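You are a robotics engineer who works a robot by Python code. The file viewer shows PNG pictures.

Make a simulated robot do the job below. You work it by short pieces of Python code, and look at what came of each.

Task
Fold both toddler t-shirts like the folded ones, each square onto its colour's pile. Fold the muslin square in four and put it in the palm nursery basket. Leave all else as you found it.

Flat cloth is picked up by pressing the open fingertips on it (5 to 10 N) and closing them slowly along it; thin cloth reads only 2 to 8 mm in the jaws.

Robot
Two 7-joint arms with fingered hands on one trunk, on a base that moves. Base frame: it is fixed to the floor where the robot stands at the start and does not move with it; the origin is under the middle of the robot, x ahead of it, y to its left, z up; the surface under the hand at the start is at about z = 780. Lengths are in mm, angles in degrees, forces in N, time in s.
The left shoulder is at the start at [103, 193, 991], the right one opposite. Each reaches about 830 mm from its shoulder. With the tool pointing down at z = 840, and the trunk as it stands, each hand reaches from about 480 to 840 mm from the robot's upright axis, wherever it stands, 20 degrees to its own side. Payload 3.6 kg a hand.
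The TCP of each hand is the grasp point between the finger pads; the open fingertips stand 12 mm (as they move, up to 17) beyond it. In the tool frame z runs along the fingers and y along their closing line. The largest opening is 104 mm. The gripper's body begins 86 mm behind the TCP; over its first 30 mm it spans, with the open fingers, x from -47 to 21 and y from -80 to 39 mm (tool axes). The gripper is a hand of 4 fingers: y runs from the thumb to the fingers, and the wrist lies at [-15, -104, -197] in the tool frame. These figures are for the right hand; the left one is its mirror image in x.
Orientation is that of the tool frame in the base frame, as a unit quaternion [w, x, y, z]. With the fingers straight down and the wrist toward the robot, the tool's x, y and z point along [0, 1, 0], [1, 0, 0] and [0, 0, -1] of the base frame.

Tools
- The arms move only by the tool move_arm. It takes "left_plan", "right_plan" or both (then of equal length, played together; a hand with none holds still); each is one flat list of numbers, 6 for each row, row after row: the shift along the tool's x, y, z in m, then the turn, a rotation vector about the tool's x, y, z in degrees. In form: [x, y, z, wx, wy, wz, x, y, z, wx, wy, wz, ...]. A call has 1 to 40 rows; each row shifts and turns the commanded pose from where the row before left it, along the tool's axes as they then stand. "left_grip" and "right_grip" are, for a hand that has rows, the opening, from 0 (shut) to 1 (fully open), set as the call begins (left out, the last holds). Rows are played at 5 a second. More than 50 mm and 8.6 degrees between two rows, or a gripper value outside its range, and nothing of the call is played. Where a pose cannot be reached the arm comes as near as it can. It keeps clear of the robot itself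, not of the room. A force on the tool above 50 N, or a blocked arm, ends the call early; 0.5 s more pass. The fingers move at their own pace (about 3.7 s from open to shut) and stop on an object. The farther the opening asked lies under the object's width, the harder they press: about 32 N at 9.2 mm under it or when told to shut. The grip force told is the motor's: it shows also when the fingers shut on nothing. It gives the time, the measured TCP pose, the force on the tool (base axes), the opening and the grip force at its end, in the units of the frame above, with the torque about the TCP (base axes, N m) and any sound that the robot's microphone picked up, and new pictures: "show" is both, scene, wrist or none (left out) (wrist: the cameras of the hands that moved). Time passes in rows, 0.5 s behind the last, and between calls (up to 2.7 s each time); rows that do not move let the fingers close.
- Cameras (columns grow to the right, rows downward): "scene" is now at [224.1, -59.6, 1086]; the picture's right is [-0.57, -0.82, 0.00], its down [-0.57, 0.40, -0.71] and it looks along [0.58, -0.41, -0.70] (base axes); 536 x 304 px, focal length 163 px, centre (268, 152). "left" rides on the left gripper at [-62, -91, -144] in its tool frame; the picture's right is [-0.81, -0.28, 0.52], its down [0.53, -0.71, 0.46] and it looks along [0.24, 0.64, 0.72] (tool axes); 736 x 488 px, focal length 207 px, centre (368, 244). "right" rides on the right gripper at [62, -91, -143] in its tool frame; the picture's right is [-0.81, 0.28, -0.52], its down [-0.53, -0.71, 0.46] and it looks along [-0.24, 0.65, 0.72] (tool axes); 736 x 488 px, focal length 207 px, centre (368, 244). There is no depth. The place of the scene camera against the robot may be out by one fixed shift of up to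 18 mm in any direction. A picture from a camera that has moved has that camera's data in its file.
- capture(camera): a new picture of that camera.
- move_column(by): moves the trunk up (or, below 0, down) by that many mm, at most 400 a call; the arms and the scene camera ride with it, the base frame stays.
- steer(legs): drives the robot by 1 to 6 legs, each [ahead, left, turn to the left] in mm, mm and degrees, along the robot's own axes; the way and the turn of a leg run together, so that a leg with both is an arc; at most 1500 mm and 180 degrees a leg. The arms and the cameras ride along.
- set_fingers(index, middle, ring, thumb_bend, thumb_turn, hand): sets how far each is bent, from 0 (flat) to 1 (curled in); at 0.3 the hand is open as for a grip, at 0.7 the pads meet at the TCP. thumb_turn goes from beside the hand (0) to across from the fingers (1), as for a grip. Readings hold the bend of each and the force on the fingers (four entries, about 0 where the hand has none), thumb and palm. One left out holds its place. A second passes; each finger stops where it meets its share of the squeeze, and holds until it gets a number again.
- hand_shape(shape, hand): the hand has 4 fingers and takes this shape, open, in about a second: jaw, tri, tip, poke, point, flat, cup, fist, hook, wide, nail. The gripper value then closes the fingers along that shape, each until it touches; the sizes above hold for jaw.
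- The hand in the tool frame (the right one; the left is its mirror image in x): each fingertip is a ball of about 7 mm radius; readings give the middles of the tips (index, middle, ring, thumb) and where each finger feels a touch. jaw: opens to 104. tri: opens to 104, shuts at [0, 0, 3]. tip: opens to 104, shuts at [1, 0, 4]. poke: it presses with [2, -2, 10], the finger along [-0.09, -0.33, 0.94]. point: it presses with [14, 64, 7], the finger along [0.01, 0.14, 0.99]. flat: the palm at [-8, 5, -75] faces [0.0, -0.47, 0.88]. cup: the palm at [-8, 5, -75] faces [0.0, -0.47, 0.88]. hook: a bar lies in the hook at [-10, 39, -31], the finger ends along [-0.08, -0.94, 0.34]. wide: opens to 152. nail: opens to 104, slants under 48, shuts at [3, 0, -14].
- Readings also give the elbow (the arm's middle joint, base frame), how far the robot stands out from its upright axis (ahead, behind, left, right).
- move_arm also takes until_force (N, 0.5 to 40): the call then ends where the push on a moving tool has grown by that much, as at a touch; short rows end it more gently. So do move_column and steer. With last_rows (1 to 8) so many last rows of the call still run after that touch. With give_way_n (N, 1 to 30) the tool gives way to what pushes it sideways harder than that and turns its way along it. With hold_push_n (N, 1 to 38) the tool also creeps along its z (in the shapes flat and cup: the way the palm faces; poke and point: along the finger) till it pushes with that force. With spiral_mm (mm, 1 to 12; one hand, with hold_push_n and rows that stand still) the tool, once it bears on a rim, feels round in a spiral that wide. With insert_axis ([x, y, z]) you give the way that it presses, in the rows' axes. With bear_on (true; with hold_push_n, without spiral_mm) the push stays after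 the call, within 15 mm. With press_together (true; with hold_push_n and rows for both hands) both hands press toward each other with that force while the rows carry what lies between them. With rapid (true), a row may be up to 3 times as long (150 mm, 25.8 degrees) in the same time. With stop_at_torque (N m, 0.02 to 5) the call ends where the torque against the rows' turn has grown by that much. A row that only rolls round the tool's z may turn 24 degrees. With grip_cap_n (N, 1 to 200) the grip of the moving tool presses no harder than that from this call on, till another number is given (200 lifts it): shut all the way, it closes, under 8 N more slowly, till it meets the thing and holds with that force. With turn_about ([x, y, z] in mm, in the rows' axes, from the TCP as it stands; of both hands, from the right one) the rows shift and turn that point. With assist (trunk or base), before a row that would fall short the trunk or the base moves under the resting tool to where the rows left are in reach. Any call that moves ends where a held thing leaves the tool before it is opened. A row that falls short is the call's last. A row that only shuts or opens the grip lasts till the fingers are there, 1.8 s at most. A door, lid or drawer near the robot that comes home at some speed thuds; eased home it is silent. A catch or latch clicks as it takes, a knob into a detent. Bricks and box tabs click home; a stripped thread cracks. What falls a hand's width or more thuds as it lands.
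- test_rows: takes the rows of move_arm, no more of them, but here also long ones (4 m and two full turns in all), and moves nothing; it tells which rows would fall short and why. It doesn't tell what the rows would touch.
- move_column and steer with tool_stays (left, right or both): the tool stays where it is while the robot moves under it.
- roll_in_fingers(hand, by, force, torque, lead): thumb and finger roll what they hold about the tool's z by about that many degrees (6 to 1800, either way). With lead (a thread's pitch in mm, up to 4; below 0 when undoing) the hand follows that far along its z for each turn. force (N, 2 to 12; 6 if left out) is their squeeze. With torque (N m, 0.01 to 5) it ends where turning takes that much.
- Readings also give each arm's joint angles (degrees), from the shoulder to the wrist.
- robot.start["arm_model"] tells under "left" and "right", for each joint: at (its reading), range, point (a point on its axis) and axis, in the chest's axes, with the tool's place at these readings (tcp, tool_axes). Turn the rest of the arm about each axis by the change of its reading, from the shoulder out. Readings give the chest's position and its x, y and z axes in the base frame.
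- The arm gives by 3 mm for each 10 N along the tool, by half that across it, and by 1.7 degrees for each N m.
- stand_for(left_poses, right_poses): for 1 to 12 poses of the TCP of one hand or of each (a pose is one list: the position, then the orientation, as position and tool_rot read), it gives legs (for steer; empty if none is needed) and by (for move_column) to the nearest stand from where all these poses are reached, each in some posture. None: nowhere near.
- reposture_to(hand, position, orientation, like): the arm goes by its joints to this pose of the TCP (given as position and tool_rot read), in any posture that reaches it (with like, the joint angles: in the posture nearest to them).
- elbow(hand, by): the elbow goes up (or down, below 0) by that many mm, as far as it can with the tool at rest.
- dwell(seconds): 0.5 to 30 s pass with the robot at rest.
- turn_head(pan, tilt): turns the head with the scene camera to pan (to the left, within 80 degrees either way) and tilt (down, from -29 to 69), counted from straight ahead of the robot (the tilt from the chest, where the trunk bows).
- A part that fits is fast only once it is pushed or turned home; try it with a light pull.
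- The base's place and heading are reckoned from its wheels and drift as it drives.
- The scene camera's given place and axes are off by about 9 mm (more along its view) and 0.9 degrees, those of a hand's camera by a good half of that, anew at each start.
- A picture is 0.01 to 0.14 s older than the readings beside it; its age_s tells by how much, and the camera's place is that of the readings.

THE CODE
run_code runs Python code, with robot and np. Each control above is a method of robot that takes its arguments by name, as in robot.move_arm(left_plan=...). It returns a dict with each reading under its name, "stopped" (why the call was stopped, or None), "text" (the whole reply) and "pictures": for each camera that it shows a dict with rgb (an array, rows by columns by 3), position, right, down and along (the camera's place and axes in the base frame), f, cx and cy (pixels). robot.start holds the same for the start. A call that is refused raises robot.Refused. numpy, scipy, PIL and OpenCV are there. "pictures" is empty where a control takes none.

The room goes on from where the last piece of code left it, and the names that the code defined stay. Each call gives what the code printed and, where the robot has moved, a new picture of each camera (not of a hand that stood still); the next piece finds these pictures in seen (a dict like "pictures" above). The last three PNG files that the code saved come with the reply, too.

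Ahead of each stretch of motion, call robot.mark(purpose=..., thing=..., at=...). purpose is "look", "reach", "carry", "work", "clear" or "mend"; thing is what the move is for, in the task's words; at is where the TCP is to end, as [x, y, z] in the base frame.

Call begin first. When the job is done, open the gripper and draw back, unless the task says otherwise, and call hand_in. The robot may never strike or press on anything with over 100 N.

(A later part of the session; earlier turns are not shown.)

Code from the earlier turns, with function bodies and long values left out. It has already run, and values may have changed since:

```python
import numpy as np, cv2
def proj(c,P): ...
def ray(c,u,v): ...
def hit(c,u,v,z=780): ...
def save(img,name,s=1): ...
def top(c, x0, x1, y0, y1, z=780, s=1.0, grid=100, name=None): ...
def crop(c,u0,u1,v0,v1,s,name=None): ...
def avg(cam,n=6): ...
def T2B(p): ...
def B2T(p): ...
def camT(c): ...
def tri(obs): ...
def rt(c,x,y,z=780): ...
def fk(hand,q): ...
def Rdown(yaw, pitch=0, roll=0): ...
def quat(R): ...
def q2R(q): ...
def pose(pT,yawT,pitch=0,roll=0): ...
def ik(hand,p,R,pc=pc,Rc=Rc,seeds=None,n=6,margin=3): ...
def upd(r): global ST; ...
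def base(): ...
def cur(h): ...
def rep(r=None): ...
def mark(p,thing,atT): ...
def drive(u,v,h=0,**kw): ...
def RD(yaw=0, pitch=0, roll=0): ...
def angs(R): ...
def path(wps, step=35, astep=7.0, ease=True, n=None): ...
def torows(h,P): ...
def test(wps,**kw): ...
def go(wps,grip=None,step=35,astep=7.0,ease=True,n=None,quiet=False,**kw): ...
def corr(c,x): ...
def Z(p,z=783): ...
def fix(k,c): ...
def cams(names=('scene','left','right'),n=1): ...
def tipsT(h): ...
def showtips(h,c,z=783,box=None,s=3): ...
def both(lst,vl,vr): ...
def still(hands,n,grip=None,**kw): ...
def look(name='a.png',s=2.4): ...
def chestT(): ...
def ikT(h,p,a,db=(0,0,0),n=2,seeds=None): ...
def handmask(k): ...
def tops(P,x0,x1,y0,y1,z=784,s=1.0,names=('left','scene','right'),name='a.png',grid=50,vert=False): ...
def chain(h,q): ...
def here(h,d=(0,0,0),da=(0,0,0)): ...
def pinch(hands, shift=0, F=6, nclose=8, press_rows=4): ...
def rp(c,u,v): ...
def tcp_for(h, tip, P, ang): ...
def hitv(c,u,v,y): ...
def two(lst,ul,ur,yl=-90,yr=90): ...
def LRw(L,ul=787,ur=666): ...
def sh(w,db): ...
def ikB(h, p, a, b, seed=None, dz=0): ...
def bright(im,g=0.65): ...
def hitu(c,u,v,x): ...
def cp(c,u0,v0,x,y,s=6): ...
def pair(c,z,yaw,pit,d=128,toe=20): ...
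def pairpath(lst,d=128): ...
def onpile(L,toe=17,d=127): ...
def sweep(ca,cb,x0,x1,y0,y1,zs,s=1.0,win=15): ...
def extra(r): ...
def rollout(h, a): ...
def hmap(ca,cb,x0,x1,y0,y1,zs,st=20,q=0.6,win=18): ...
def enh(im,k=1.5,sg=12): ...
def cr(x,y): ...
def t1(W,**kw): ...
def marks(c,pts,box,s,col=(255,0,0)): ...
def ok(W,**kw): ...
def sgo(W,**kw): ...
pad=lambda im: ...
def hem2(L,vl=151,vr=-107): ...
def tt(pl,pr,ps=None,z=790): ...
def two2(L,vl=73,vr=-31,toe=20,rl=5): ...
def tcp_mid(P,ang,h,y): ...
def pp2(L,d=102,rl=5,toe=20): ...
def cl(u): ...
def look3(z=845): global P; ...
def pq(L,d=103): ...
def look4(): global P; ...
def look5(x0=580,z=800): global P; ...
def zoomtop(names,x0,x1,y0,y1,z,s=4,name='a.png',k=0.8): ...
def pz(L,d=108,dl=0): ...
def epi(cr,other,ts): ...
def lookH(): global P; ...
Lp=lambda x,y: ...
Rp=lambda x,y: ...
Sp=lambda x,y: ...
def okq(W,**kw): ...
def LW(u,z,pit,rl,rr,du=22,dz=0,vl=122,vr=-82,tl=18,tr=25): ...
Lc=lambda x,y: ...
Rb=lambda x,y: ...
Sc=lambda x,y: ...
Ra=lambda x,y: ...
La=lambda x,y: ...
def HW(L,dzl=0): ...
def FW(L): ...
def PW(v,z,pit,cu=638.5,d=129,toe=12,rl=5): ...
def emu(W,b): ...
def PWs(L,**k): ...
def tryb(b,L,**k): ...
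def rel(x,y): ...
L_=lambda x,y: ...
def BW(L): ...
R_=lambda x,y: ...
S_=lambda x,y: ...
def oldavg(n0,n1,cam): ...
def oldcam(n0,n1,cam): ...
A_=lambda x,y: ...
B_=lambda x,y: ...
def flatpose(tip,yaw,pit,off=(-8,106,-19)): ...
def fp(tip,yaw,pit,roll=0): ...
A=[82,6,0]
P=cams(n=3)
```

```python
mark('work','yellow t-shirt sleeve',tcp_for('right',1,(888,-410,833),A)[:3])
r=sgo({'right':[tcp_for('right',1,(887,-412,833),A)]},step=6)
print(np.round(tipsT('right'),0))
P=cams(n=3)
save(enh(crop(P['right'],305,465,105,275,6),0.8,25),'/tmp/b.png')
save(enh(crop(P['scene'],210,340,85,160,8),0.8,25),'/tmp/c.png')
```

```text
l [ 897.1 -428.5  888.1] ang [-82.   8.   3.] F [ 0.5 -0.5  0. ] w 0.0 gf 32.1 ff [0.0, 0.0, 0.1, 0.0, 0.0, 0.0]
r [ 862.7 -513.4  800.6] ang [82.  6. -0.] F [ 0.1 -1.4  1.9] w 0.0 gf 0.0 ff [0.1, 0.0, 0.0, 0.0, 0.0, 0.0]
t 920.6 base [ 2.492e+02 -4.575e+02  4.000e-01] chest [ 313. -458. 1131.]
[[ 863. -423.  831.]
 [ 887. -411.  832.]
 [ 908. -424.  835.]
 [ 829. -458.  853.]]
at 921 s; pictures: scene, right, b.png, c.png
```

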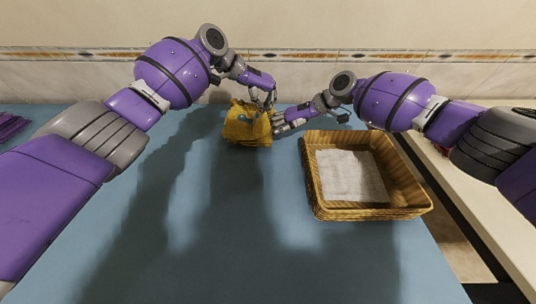

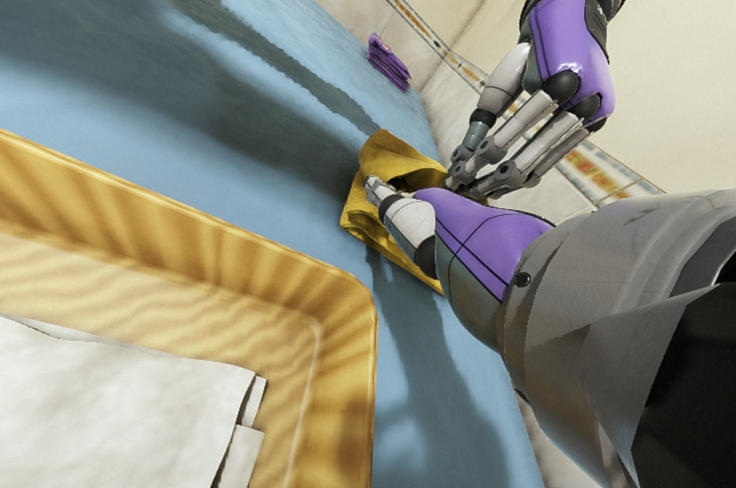

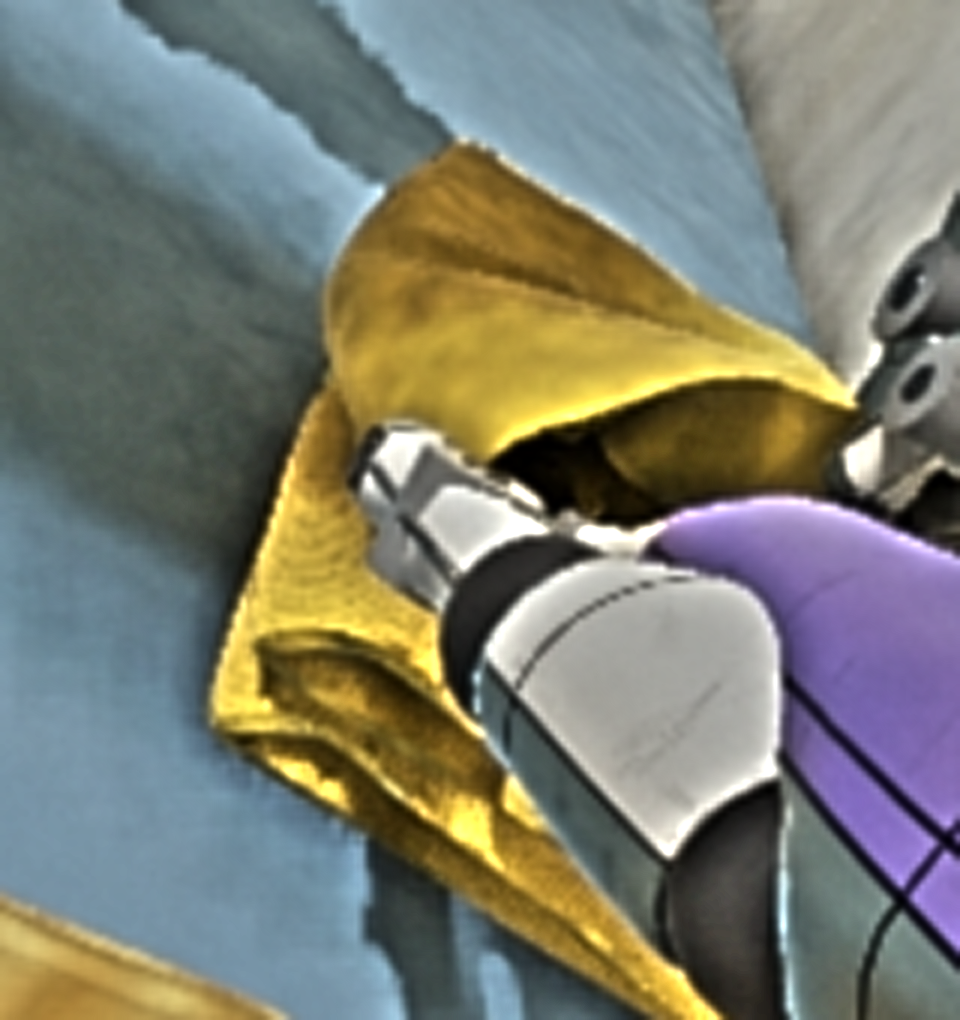

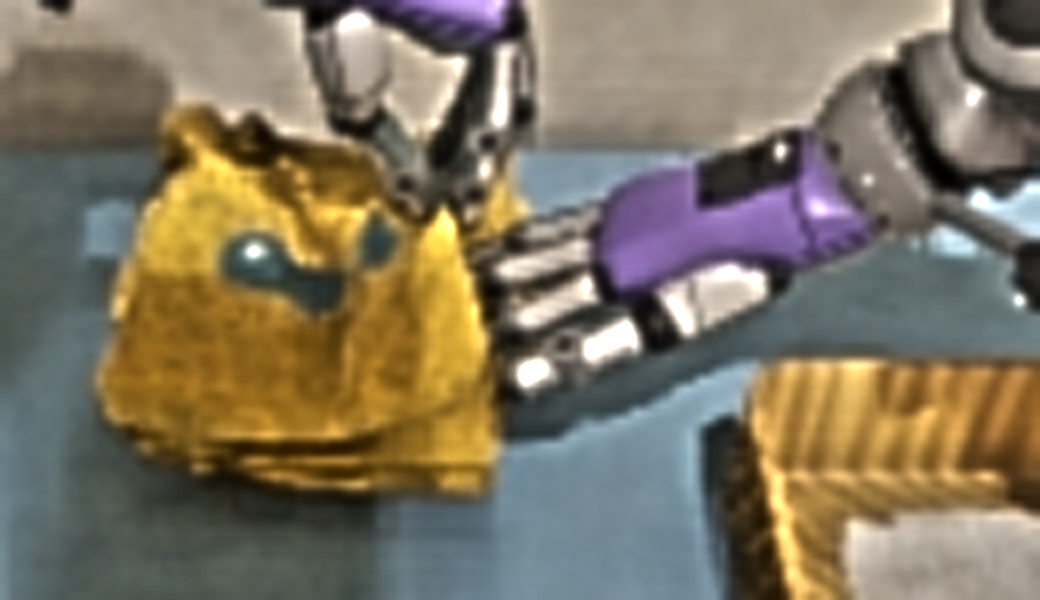

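```python
A2=[88,6,0]
mark('work','yellow t-shirt sleeve',tcp_for('right',1,(893,-390,834),A2)[:3])
r=sgo({'right':[tcp_for('right',1,(893,-390,833.5),A2)]},step=6)
print(np.round(tipsT('right'),0))
P=cams(n=3)
save(enh(crop(P['right'],305,465,105,305,5),0.8,25),'/tmp/b.png')
save(enh(crop(P['scene'],210,340,85,160,8),0.8,25),'/tmp/c.png')
```

```text
l [ 897.5 -427.9  889. ] ang [-82.   8.   3.] F [0.9 1.3 1.9] w 0.0 gf 31.8 ff [0.0, 0.1, 0.0, 0.0, 0.0, 0.0]
r [ 878.2 -495.2  801.6] ang [88.  6.  0.] F [-0.8 -3.  -0.8] w 0.0 gf 0.1 ff [0.0, 0.0, 0.1, 0.0, 0.0, 0.0]
t 922.6 base [ 2.492e+02 -4.575e+02  4.000e-01] chest [ 313. -458. 1131.]
   left_touch : [[-9.0, 5.8, 11.7], None, None, None]
   right_touch : [None, [-10.4, 66.0, -69.9], None, None]
[[ 869. -404.  834.]
 [ 894. -393.  833.]
 [ 915. -401.  836.]
 [ 840. -443.  854.]]
at 923 s; pictures: scene, right, b.png, c.png
```

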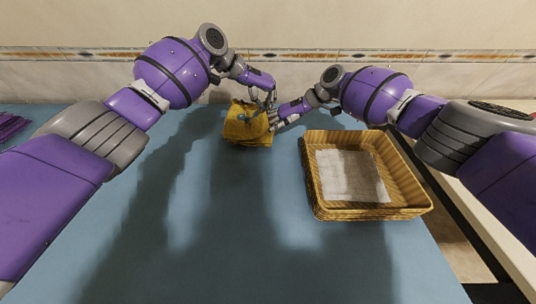

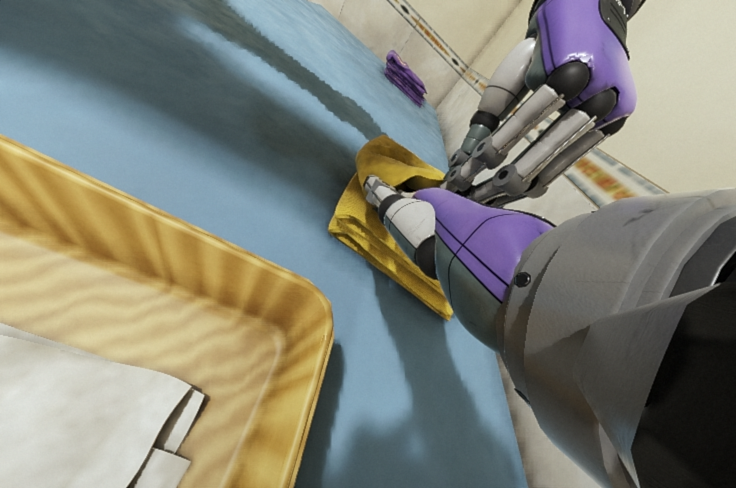

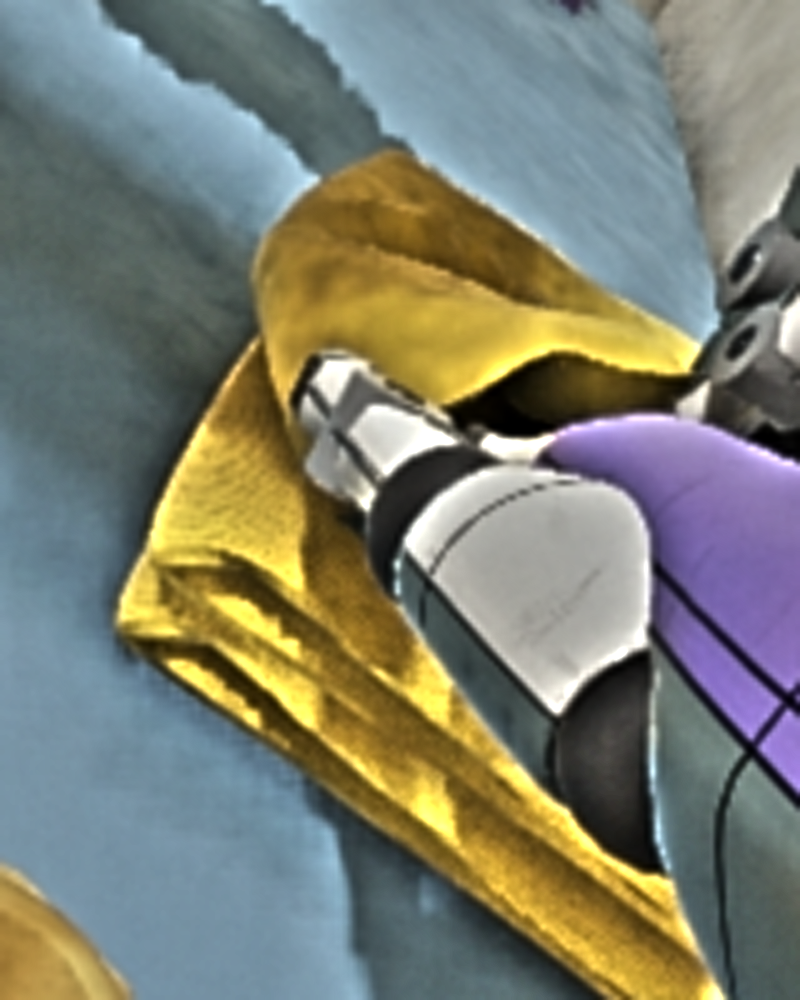

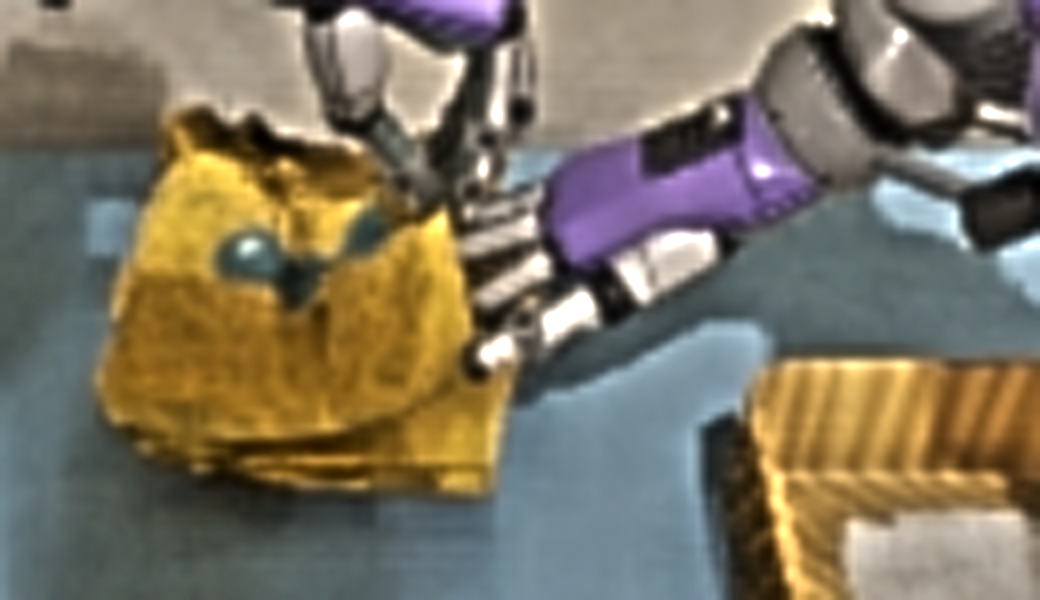

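```python
mark('clear','yellow t-shirt sleeve',tcp_for('right',1,(900,-505,860),A2)[:3])
r=sgo({'left':[[897,-428,897,-82,8,3],[897,-430,898,-82,8,3],[897,-436,892,-82,8,3]],
       'right':[tcp_for('right',1,(893,-396,843),A2),tcp_for('right',1,(893,-440,850),A2),tcp_for('right',1,(915,-520,880),[88,0,0])]},step=12)
print(np.round(tipsT('right'),0))
P=cams(n=3)
save(enh(crop(P['right'],295,455,105,275,6),0.8,25),'/tmp/b.png')
save(enh(crop(P['scene'],210,340,85,160,8),0.8,25),'/tmp/c.png')
```

```text
l [ 897.  -436.7  891. ] ang [-82.   8.   3.] F [ 0.6 -0.3  0.2] w 0.0 gf 32.1 ff [0.1, 0.1, 0.0, 0.0, 0.1, 0.0]
r [ 899.7 -624.   860.8] ang [88. -0. -0.] F [ 0.4 -0.3  0.3] w 0.0 gf 0.1 ff [0.0, 0.0, 0.0, 0.1, 0.0, 0.0]
t 926.2 base [ 2.492e+02 -4.575e+02  4.000e-01] chest [ 313. -457. 1132.]
[[ 892. -531.  882.]
 [ 914. -519.  880.]
 [ 937. -527.  885.]
 [ 861. -566.  908.]]
at 926 s; pictures: scene, right, left, b.png, c.png
```

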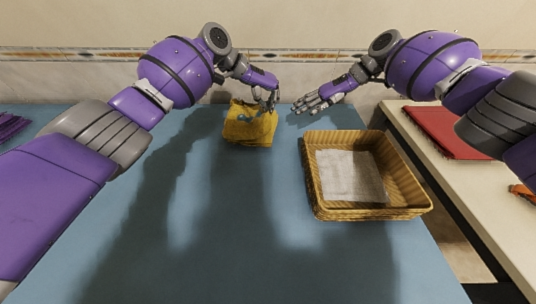

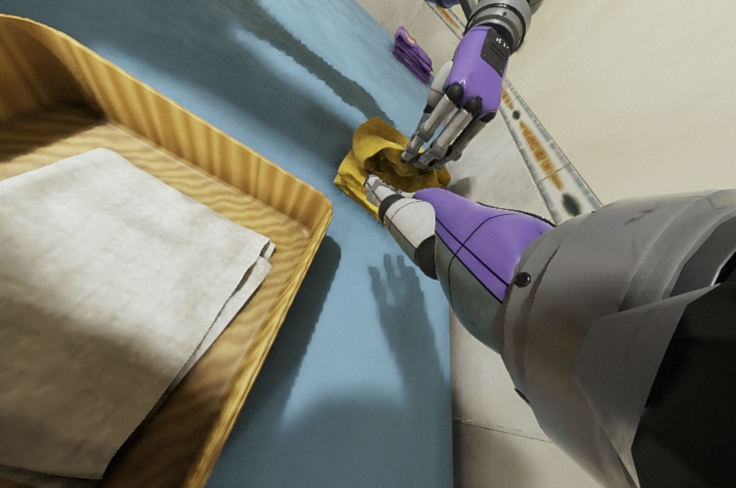

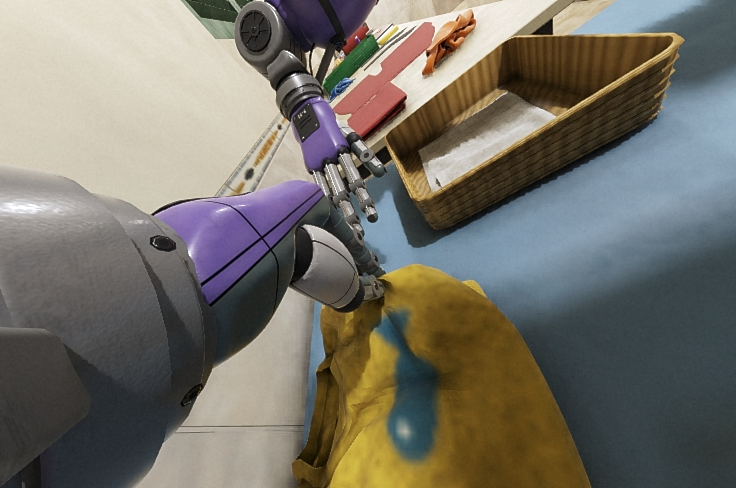

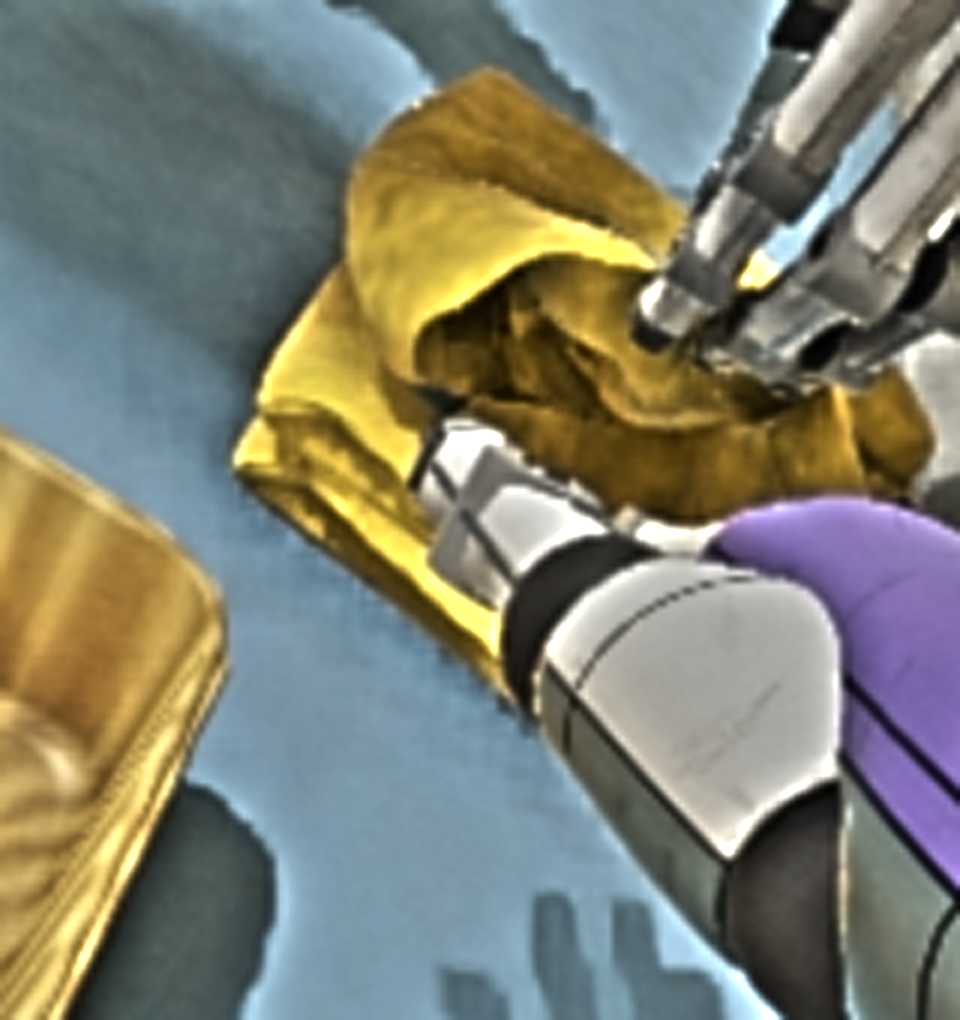

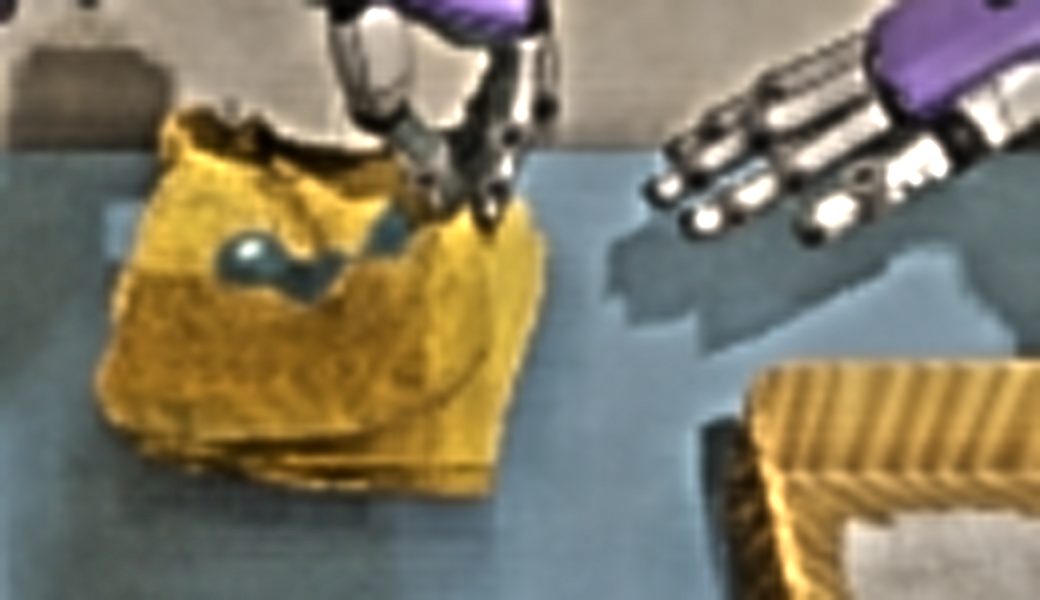

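```python
mark('carry','yellow t-shirt',(895,-458,848))
r=sgo({'left':[[896,-452,872,-82,4,3],[895,-460,852,-82,-3,3]]},step=7)
P=cams(n=3)
save(enh(crop(P['right'],295,455,105,275,6),0.8,25),'/tmp/b.png')
save(enh(crop(P['scene'],210,340,85,160,8),0.8,25),'/tmp/c.png')
zoomtop(['left','scene'],780,1040,-520,-260,838,s=3,name='/tmp/a.png')
```

```text
l [ 895.2 -459.4  852.1] ang [-82.  -3.   3.] F [ 0.4 -0.2  0.3] w 0.0 gf 31.8 ff [0.1, 0.0, 0.0, 0.0, 0.0, 0.0]
r [ 899.6 -623.5  860.8] ang [88. -0. -0.] F [ 0.5 -0.6  0.3] w 0.0 gf 0.0 ff [0.0, 0.0, 0.0, 0.1, 0.0, 0.0]
t 928.4 base [ 2.492e+02 -4.575e+02  4.000e-01] chest [ 313. -457. 1132.]
at 929 s; pictures: scene, left, b.png, c.png, a.png
```

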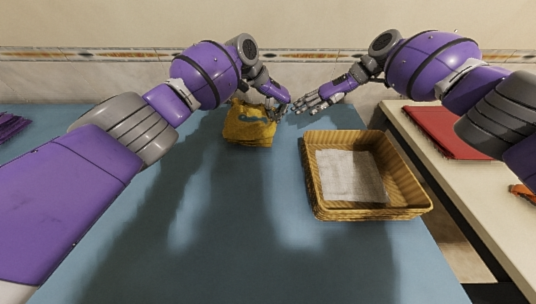

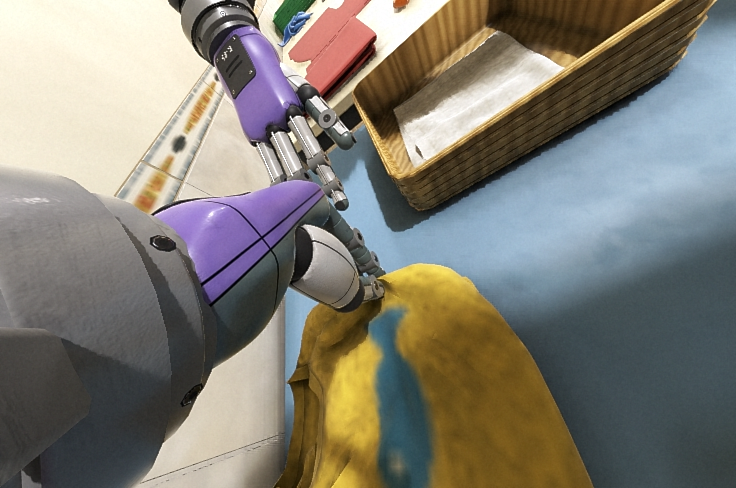

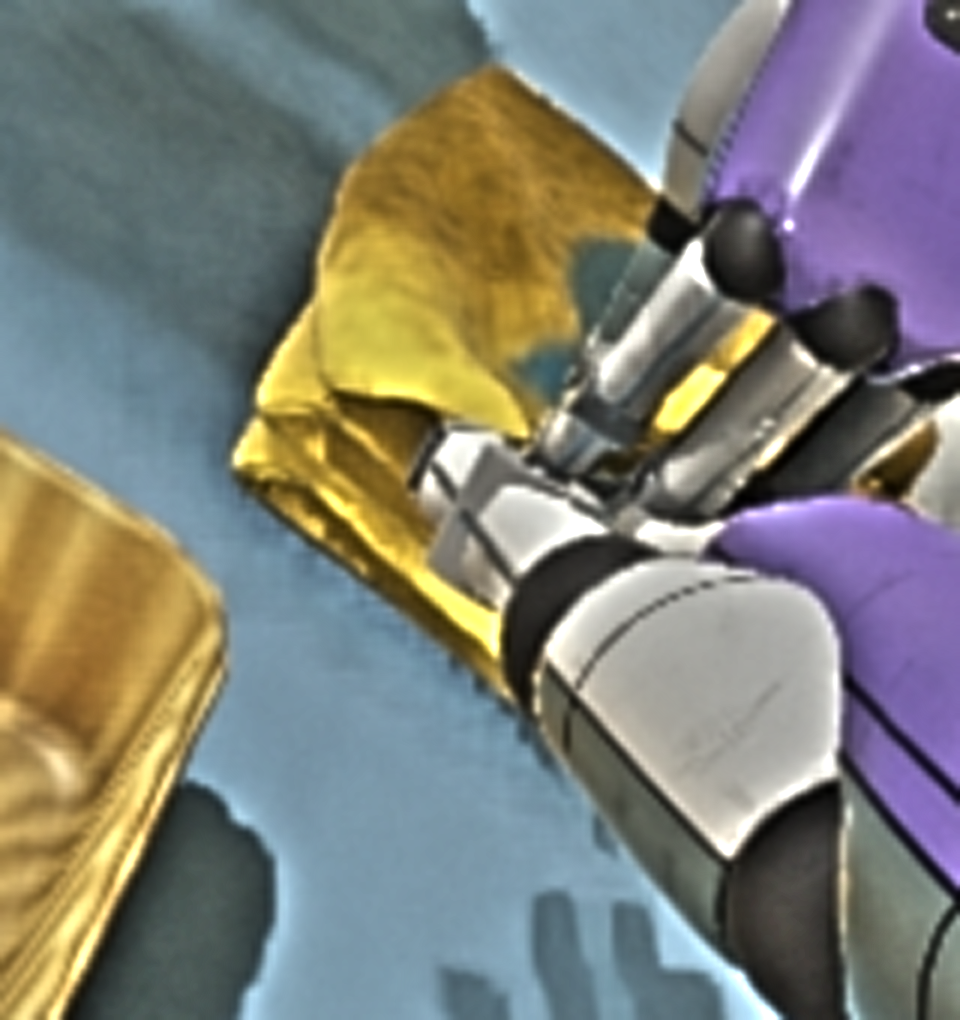

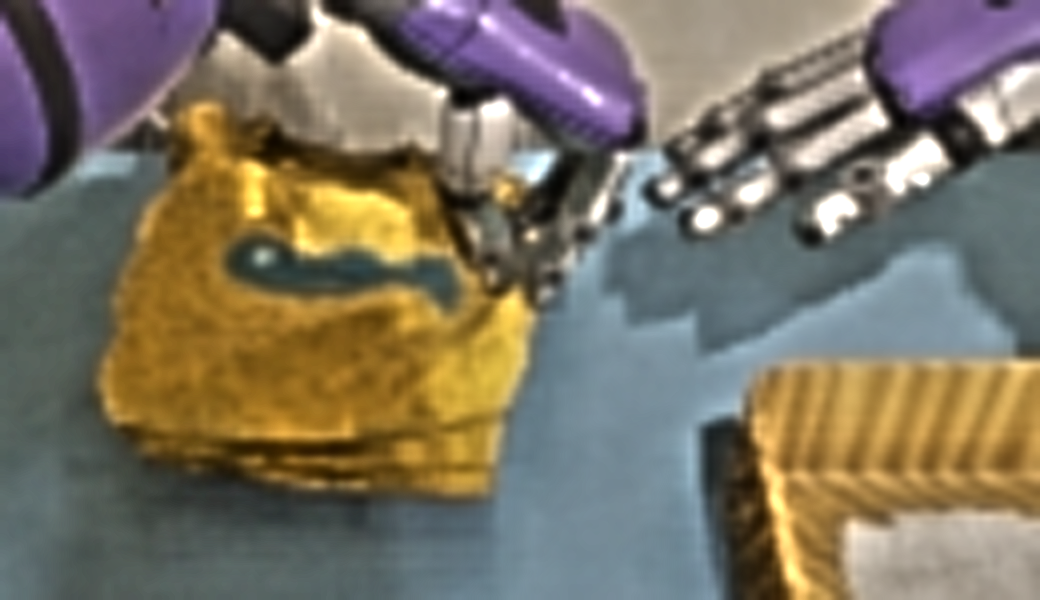

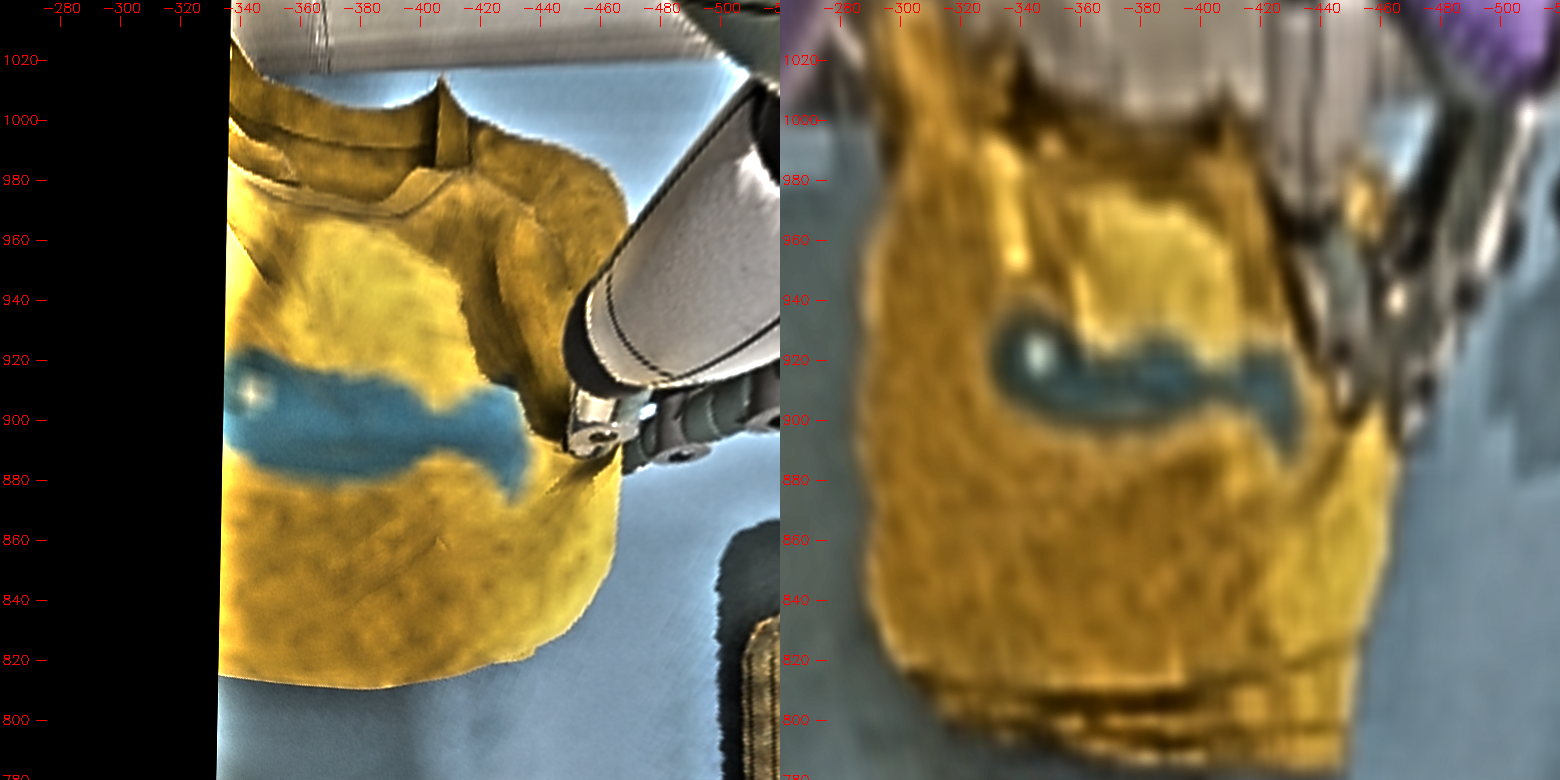

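```python
mark('carry','yellow t-shirt',(893,-457,839))
r=sgo({'left':[[893,-457,839,-82,-5,3]]},step=6)
mark('clear','yellow t-shirt',(880,-430,930))
r=go({'left':[[893,-458,843,-82,-5,3]]},grip=0.22,n=4)
r=sgo({'left':[[893,-460,870,-82,-5,3],[880,-425,935,-78,0,0]]},step=18)
P=cams(n=3)
save(enh(crop(P['right'],295,455,105,275,6),0.8,25),'/tmp/b.png')
save(enh(crop(P['scene'],210,340,85,160,8),0.8,25),'/tmp/c.png')
zoomtop(['left','scene'],780,1040,-520,-260,838,s=3,name='/tmp/a.png')
```

```text
l [ 892.7 -456.8  839.2] ang [-82.  -5.   3.] F [ 0.5 -0.3  0.6] w 0.0 gf 32.0 ff [0.0, 0.0, 0.0, 0.1, 0.1, 0.0]
r [ 899.6 -623.7  860.8] ang [88. -0. -0.] F [ 0.3 -0.6  0.4] w 0.0 gf 0.0 ff [0.1, 0.0, 0.0, 0.0, 0.0, 0.0]
t 930.8 base [ 2.492e+02 -4.575e+02  4.000e-01] chest [ 313. -457. 1132.]
l [ 893.  -457.5  841.9] ang [-82.  -5.   3.] F [-0.1  1.8 -1.1] w 24.3 gf 0.1 ff [0.0, 0.1, 0.0, 0.1, 0.1, 0.0]
r [ 899.8 -624.1  861.2] ang [88.  0. -0.] F [ 0.8 -2.3  1.3] w 0.0 gf 0.1 ff [0.0, 0.1, 0.0, 0.0, 0.0, 0.0]
t 932.3 base [ 2.492e+02 -4.575e+02  4.000e-01] chest [ 313. -458. 1132.]
   left_touch : [None, [12.1, 51.4, -40.6], None, None]
   right_touch : [None, [-6.6, 114.8, -18.2], None, None]
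l [ 879.8 -425.7  936.2] ang [-78.  -0.   0.] F [ 0.4 -0.4 -0.1] w 24.9 gf 0.1 ff [0.0, 0.0, 0.0, 0.0, 0.1, 0.1]
r [ 899.6 -623.5  860.9] ang [88. -0. -0.] F [ 0.  -0.4  0.3] w 0.0 gf 0.1 ff [0.0, 0.1, 0.1, 0.1, 0.1, 0.0]
t 934.2 base [ 2.492e+02 -4.575e+02  4.000e-01] chest [ 313. -457. 1131.]
at 934 s; pictures: scene, left, b.png, c.png, a.png
```

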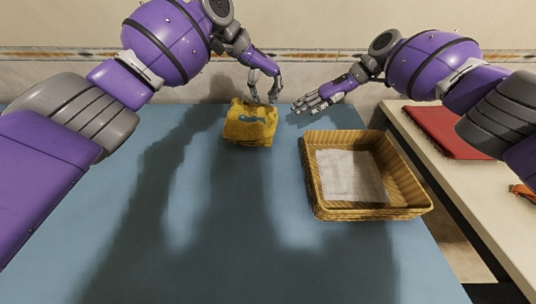

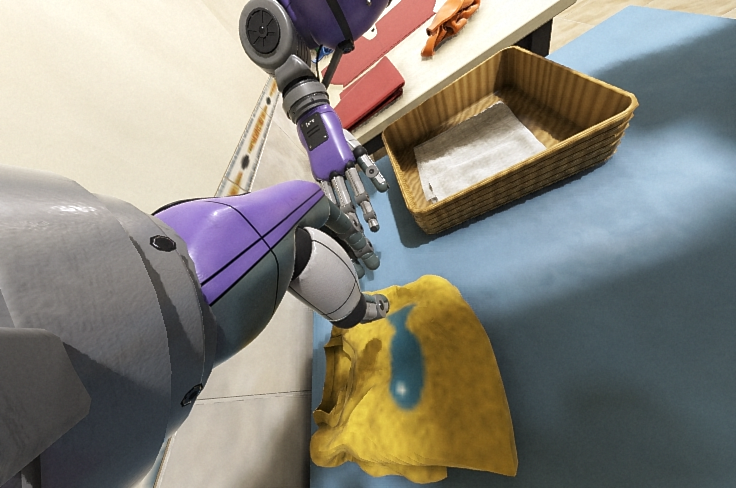

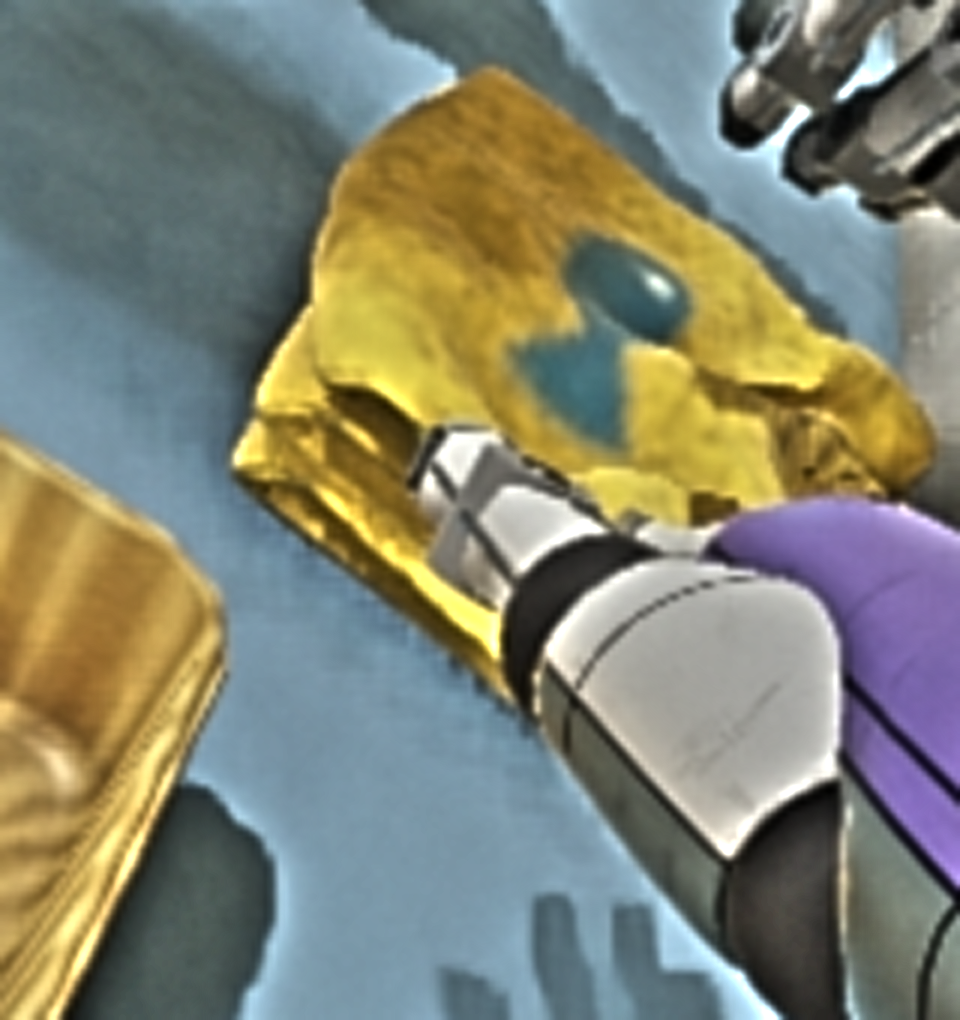

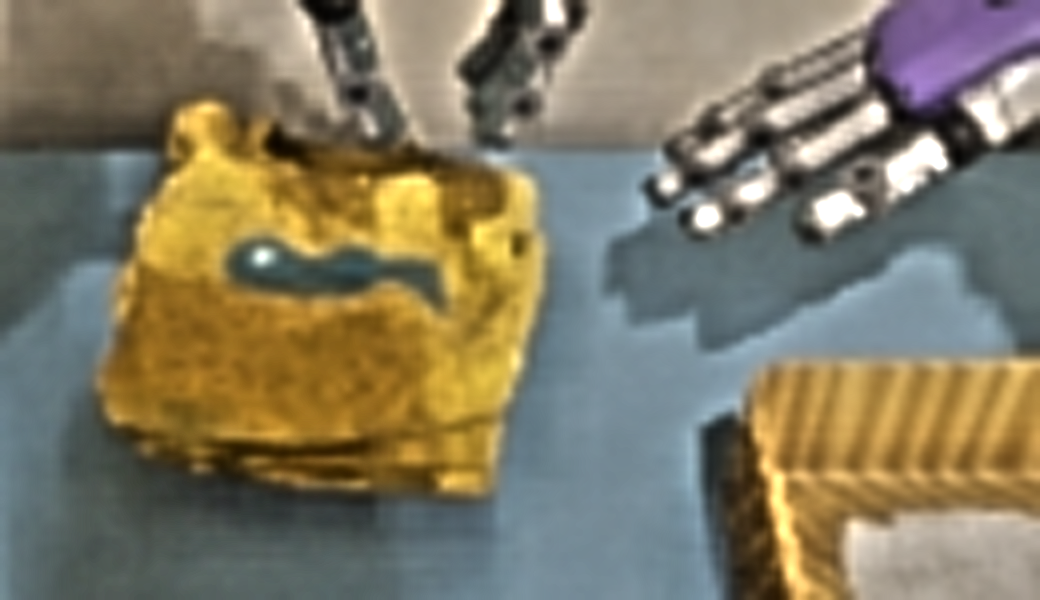

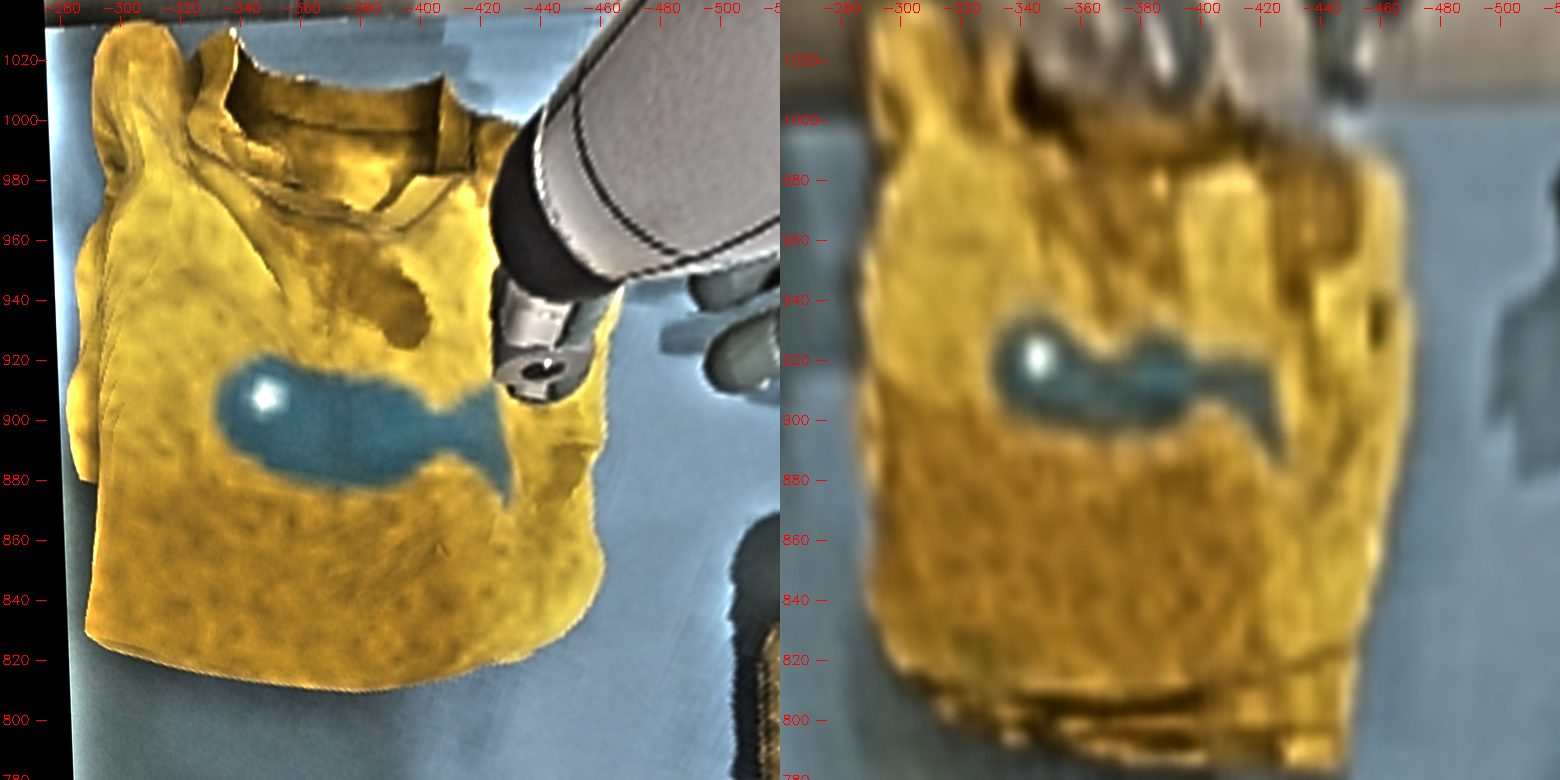

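```python
P=cams(n=4)
save(enh(crop(P['left'],295,535,260,488,4),0.8,25),'/tmp/a.png')
L,Rr,S=P['left'],P['right'],P['scene']
def f(c,u,v): return rp(c,u,v)
# fish eye
eyeL=(403,388)
im=np.asarray(L['rgb']).astype(float).sum(2)
y,x=np.unravel_index(np.argmax(cv2.GaussianBlur(np.asarray(L['rgb'])[378:400,393:415,2].astype(float),(0,0),1)),(22,22));print(393+x,378+y)
print('eye',tri([f(L,393+x,378+y),cp(Rr,295,105,658,288,6),cp(S,210,85,262,257,8)]))
print('shoulder',tri([f(L,313,452),cp(Rr,295,105,925,440,6),cp(S,210,85,198,104,8)]))
print('near-left',tri([f(L,518,475),cp(Rr,295,105,487,67,6),cp(S,210,85,100,385,8)]))
print('tail near',tri([f(L,414,304),cp(Rr,295,105,508,348,6),cp(S,210,85,447,310,8)]))
```

```text
401 390
eye (array([ 903.1, -348.8,  848.5]), array([1.2, 3.2, 2.8]))
shoulder (array([1015.8, -304.8,  848.4]), array([1.6, 5.3, 4. ]))
near-left (array([ 827.9, -292.4,  843.6]), array([2.9, 2.6, 3.4]))
tail near (array([ 869.6, -428.1,  848.7]), array([2. , 3.3, 3.6]))
at 934 s; pictures: a.png
```

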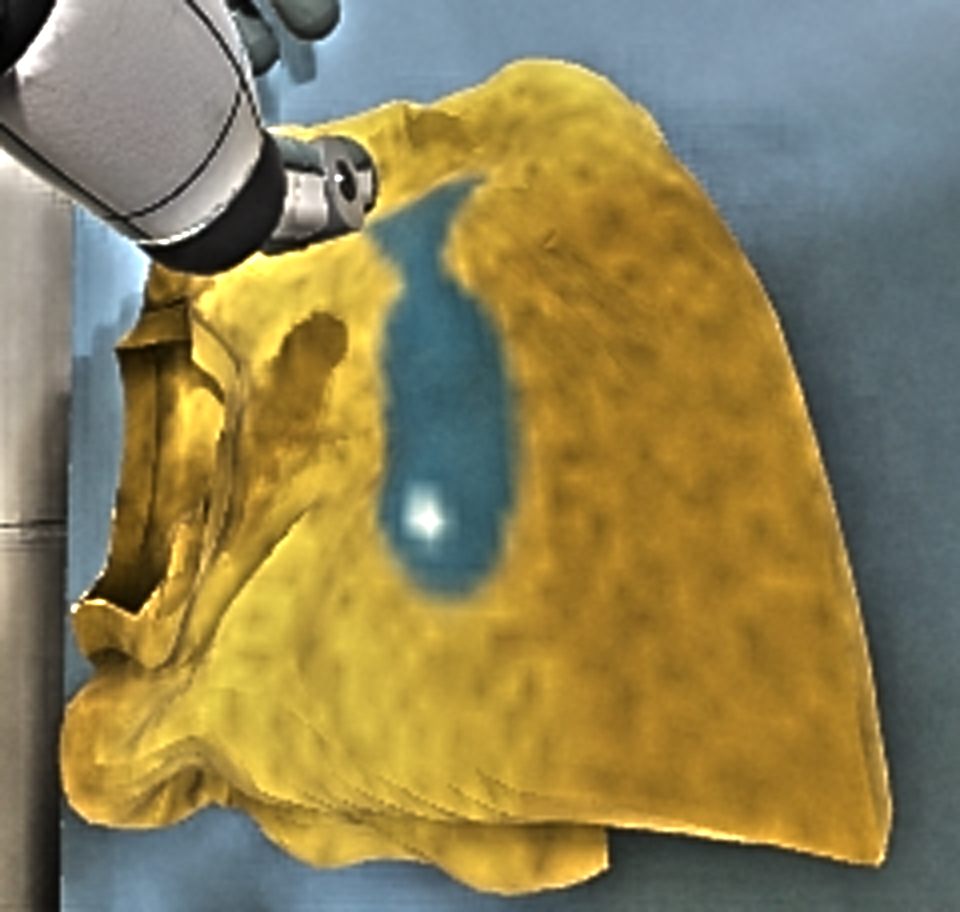

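```python
mark('clear','yellow t-shirt',(760,-630,960))
r=sgo({'left':[[850,-340,965,-65,0,0],[790,-215,960,-50,0,0]],'right':[[870,-635,915,78,0,0],[790,-625,950,55,0,3]]},grip={'left':1.0,'right':None})
r=robot.hand_shape(shape='jaw',hand='right');rep(r)
P=cams(n=4)
for k in P: print(k,np.round(P[k]['position'],0),np.round(proj(P[k],[[815,-290,830],[1015,-290,830],[1000,-460,830],[815,-455,830]])[0],0).tolist())
```

```text
l [ 789.1 -215.8  959.9] ang [-50.  -0.  -0.] F [ 0.4 -0.7  0.1] w 98.0 gf 0.1 ff [0.0, 0.1, 0.1, 0.0, 0.0, 0.0]
r [ 790.7 -625.3  949.8] ang [55.  0.  3.] F [ 0.4 -0.5  0.1] w 0.0 gf 0.0 ff [0.1, 0.0, 0.1, 0.0, 0.0, 0.0]
t 936.4 base [ 2.492e+02 -4.575e+02  4.000e-01] chest [ 313. -457. 1131.]
l [ 789.3 -216.1  960.1] ang [-50.  -0.  -0.] F [ 0.4 -0.6  0. ] w 98.0 gf 0.0 ff [0.0, 0.0, 0.0, 0.1, 0.0, 0.0]
r [ 790.5 -624.8  950.1] ang [55.  0.  3.] F [ 0.4 -0.6  0.1] w 99.9 gf 0.0 ff [0.0, 0.0, 0.0, 0.0, 0.0, 0.0]
t 937.3 base [ 2.492e+02 -4.575e+02  4.000e-01] chest [ 313. -457. 1131.]
scene [ 460. -443. 1205.] [[221.0, 140.0], [231.0, 103.0], [274.0, 106.0], [273.0, 141.0]]
left [ 684. -186. 1105.] [[413.0, 261.0], [324.0, 252.0], [357.0, 186.0], [435.0, 177.0]]
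right [ 692. -668. 1096.] [[309.0, 144.0], [388.0, 165.0], [405.0, 220.0], [323.0, 210.0]]
at 937 s; pictures: scene, right, left
```

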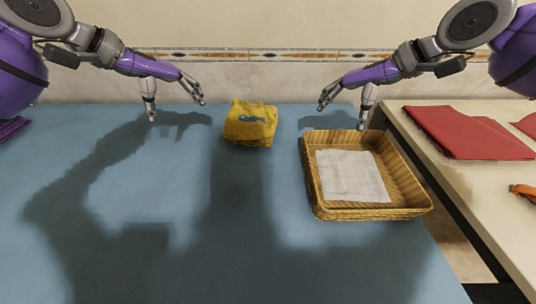

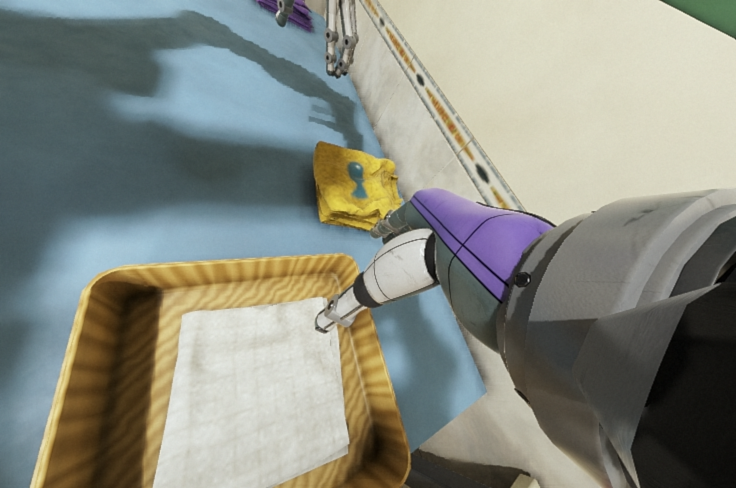

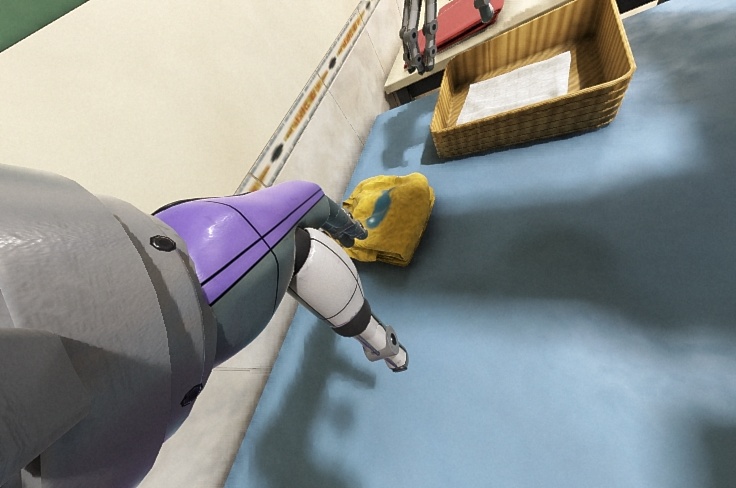

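```python
save(enh(crop(P['left'],325,450,160,285,8),0.8,25),'/tmp/a.png')
save(enh(crop(P['right'],300,420,130,245,8),0.8,25),'/tmp/b.png')
save(enh(crop(P['scene'],210,295,88,158,11),0.8,25),'/tmp/c.png')
```

```text
at 937 s; pictures: a.png, b.png, c.png
```

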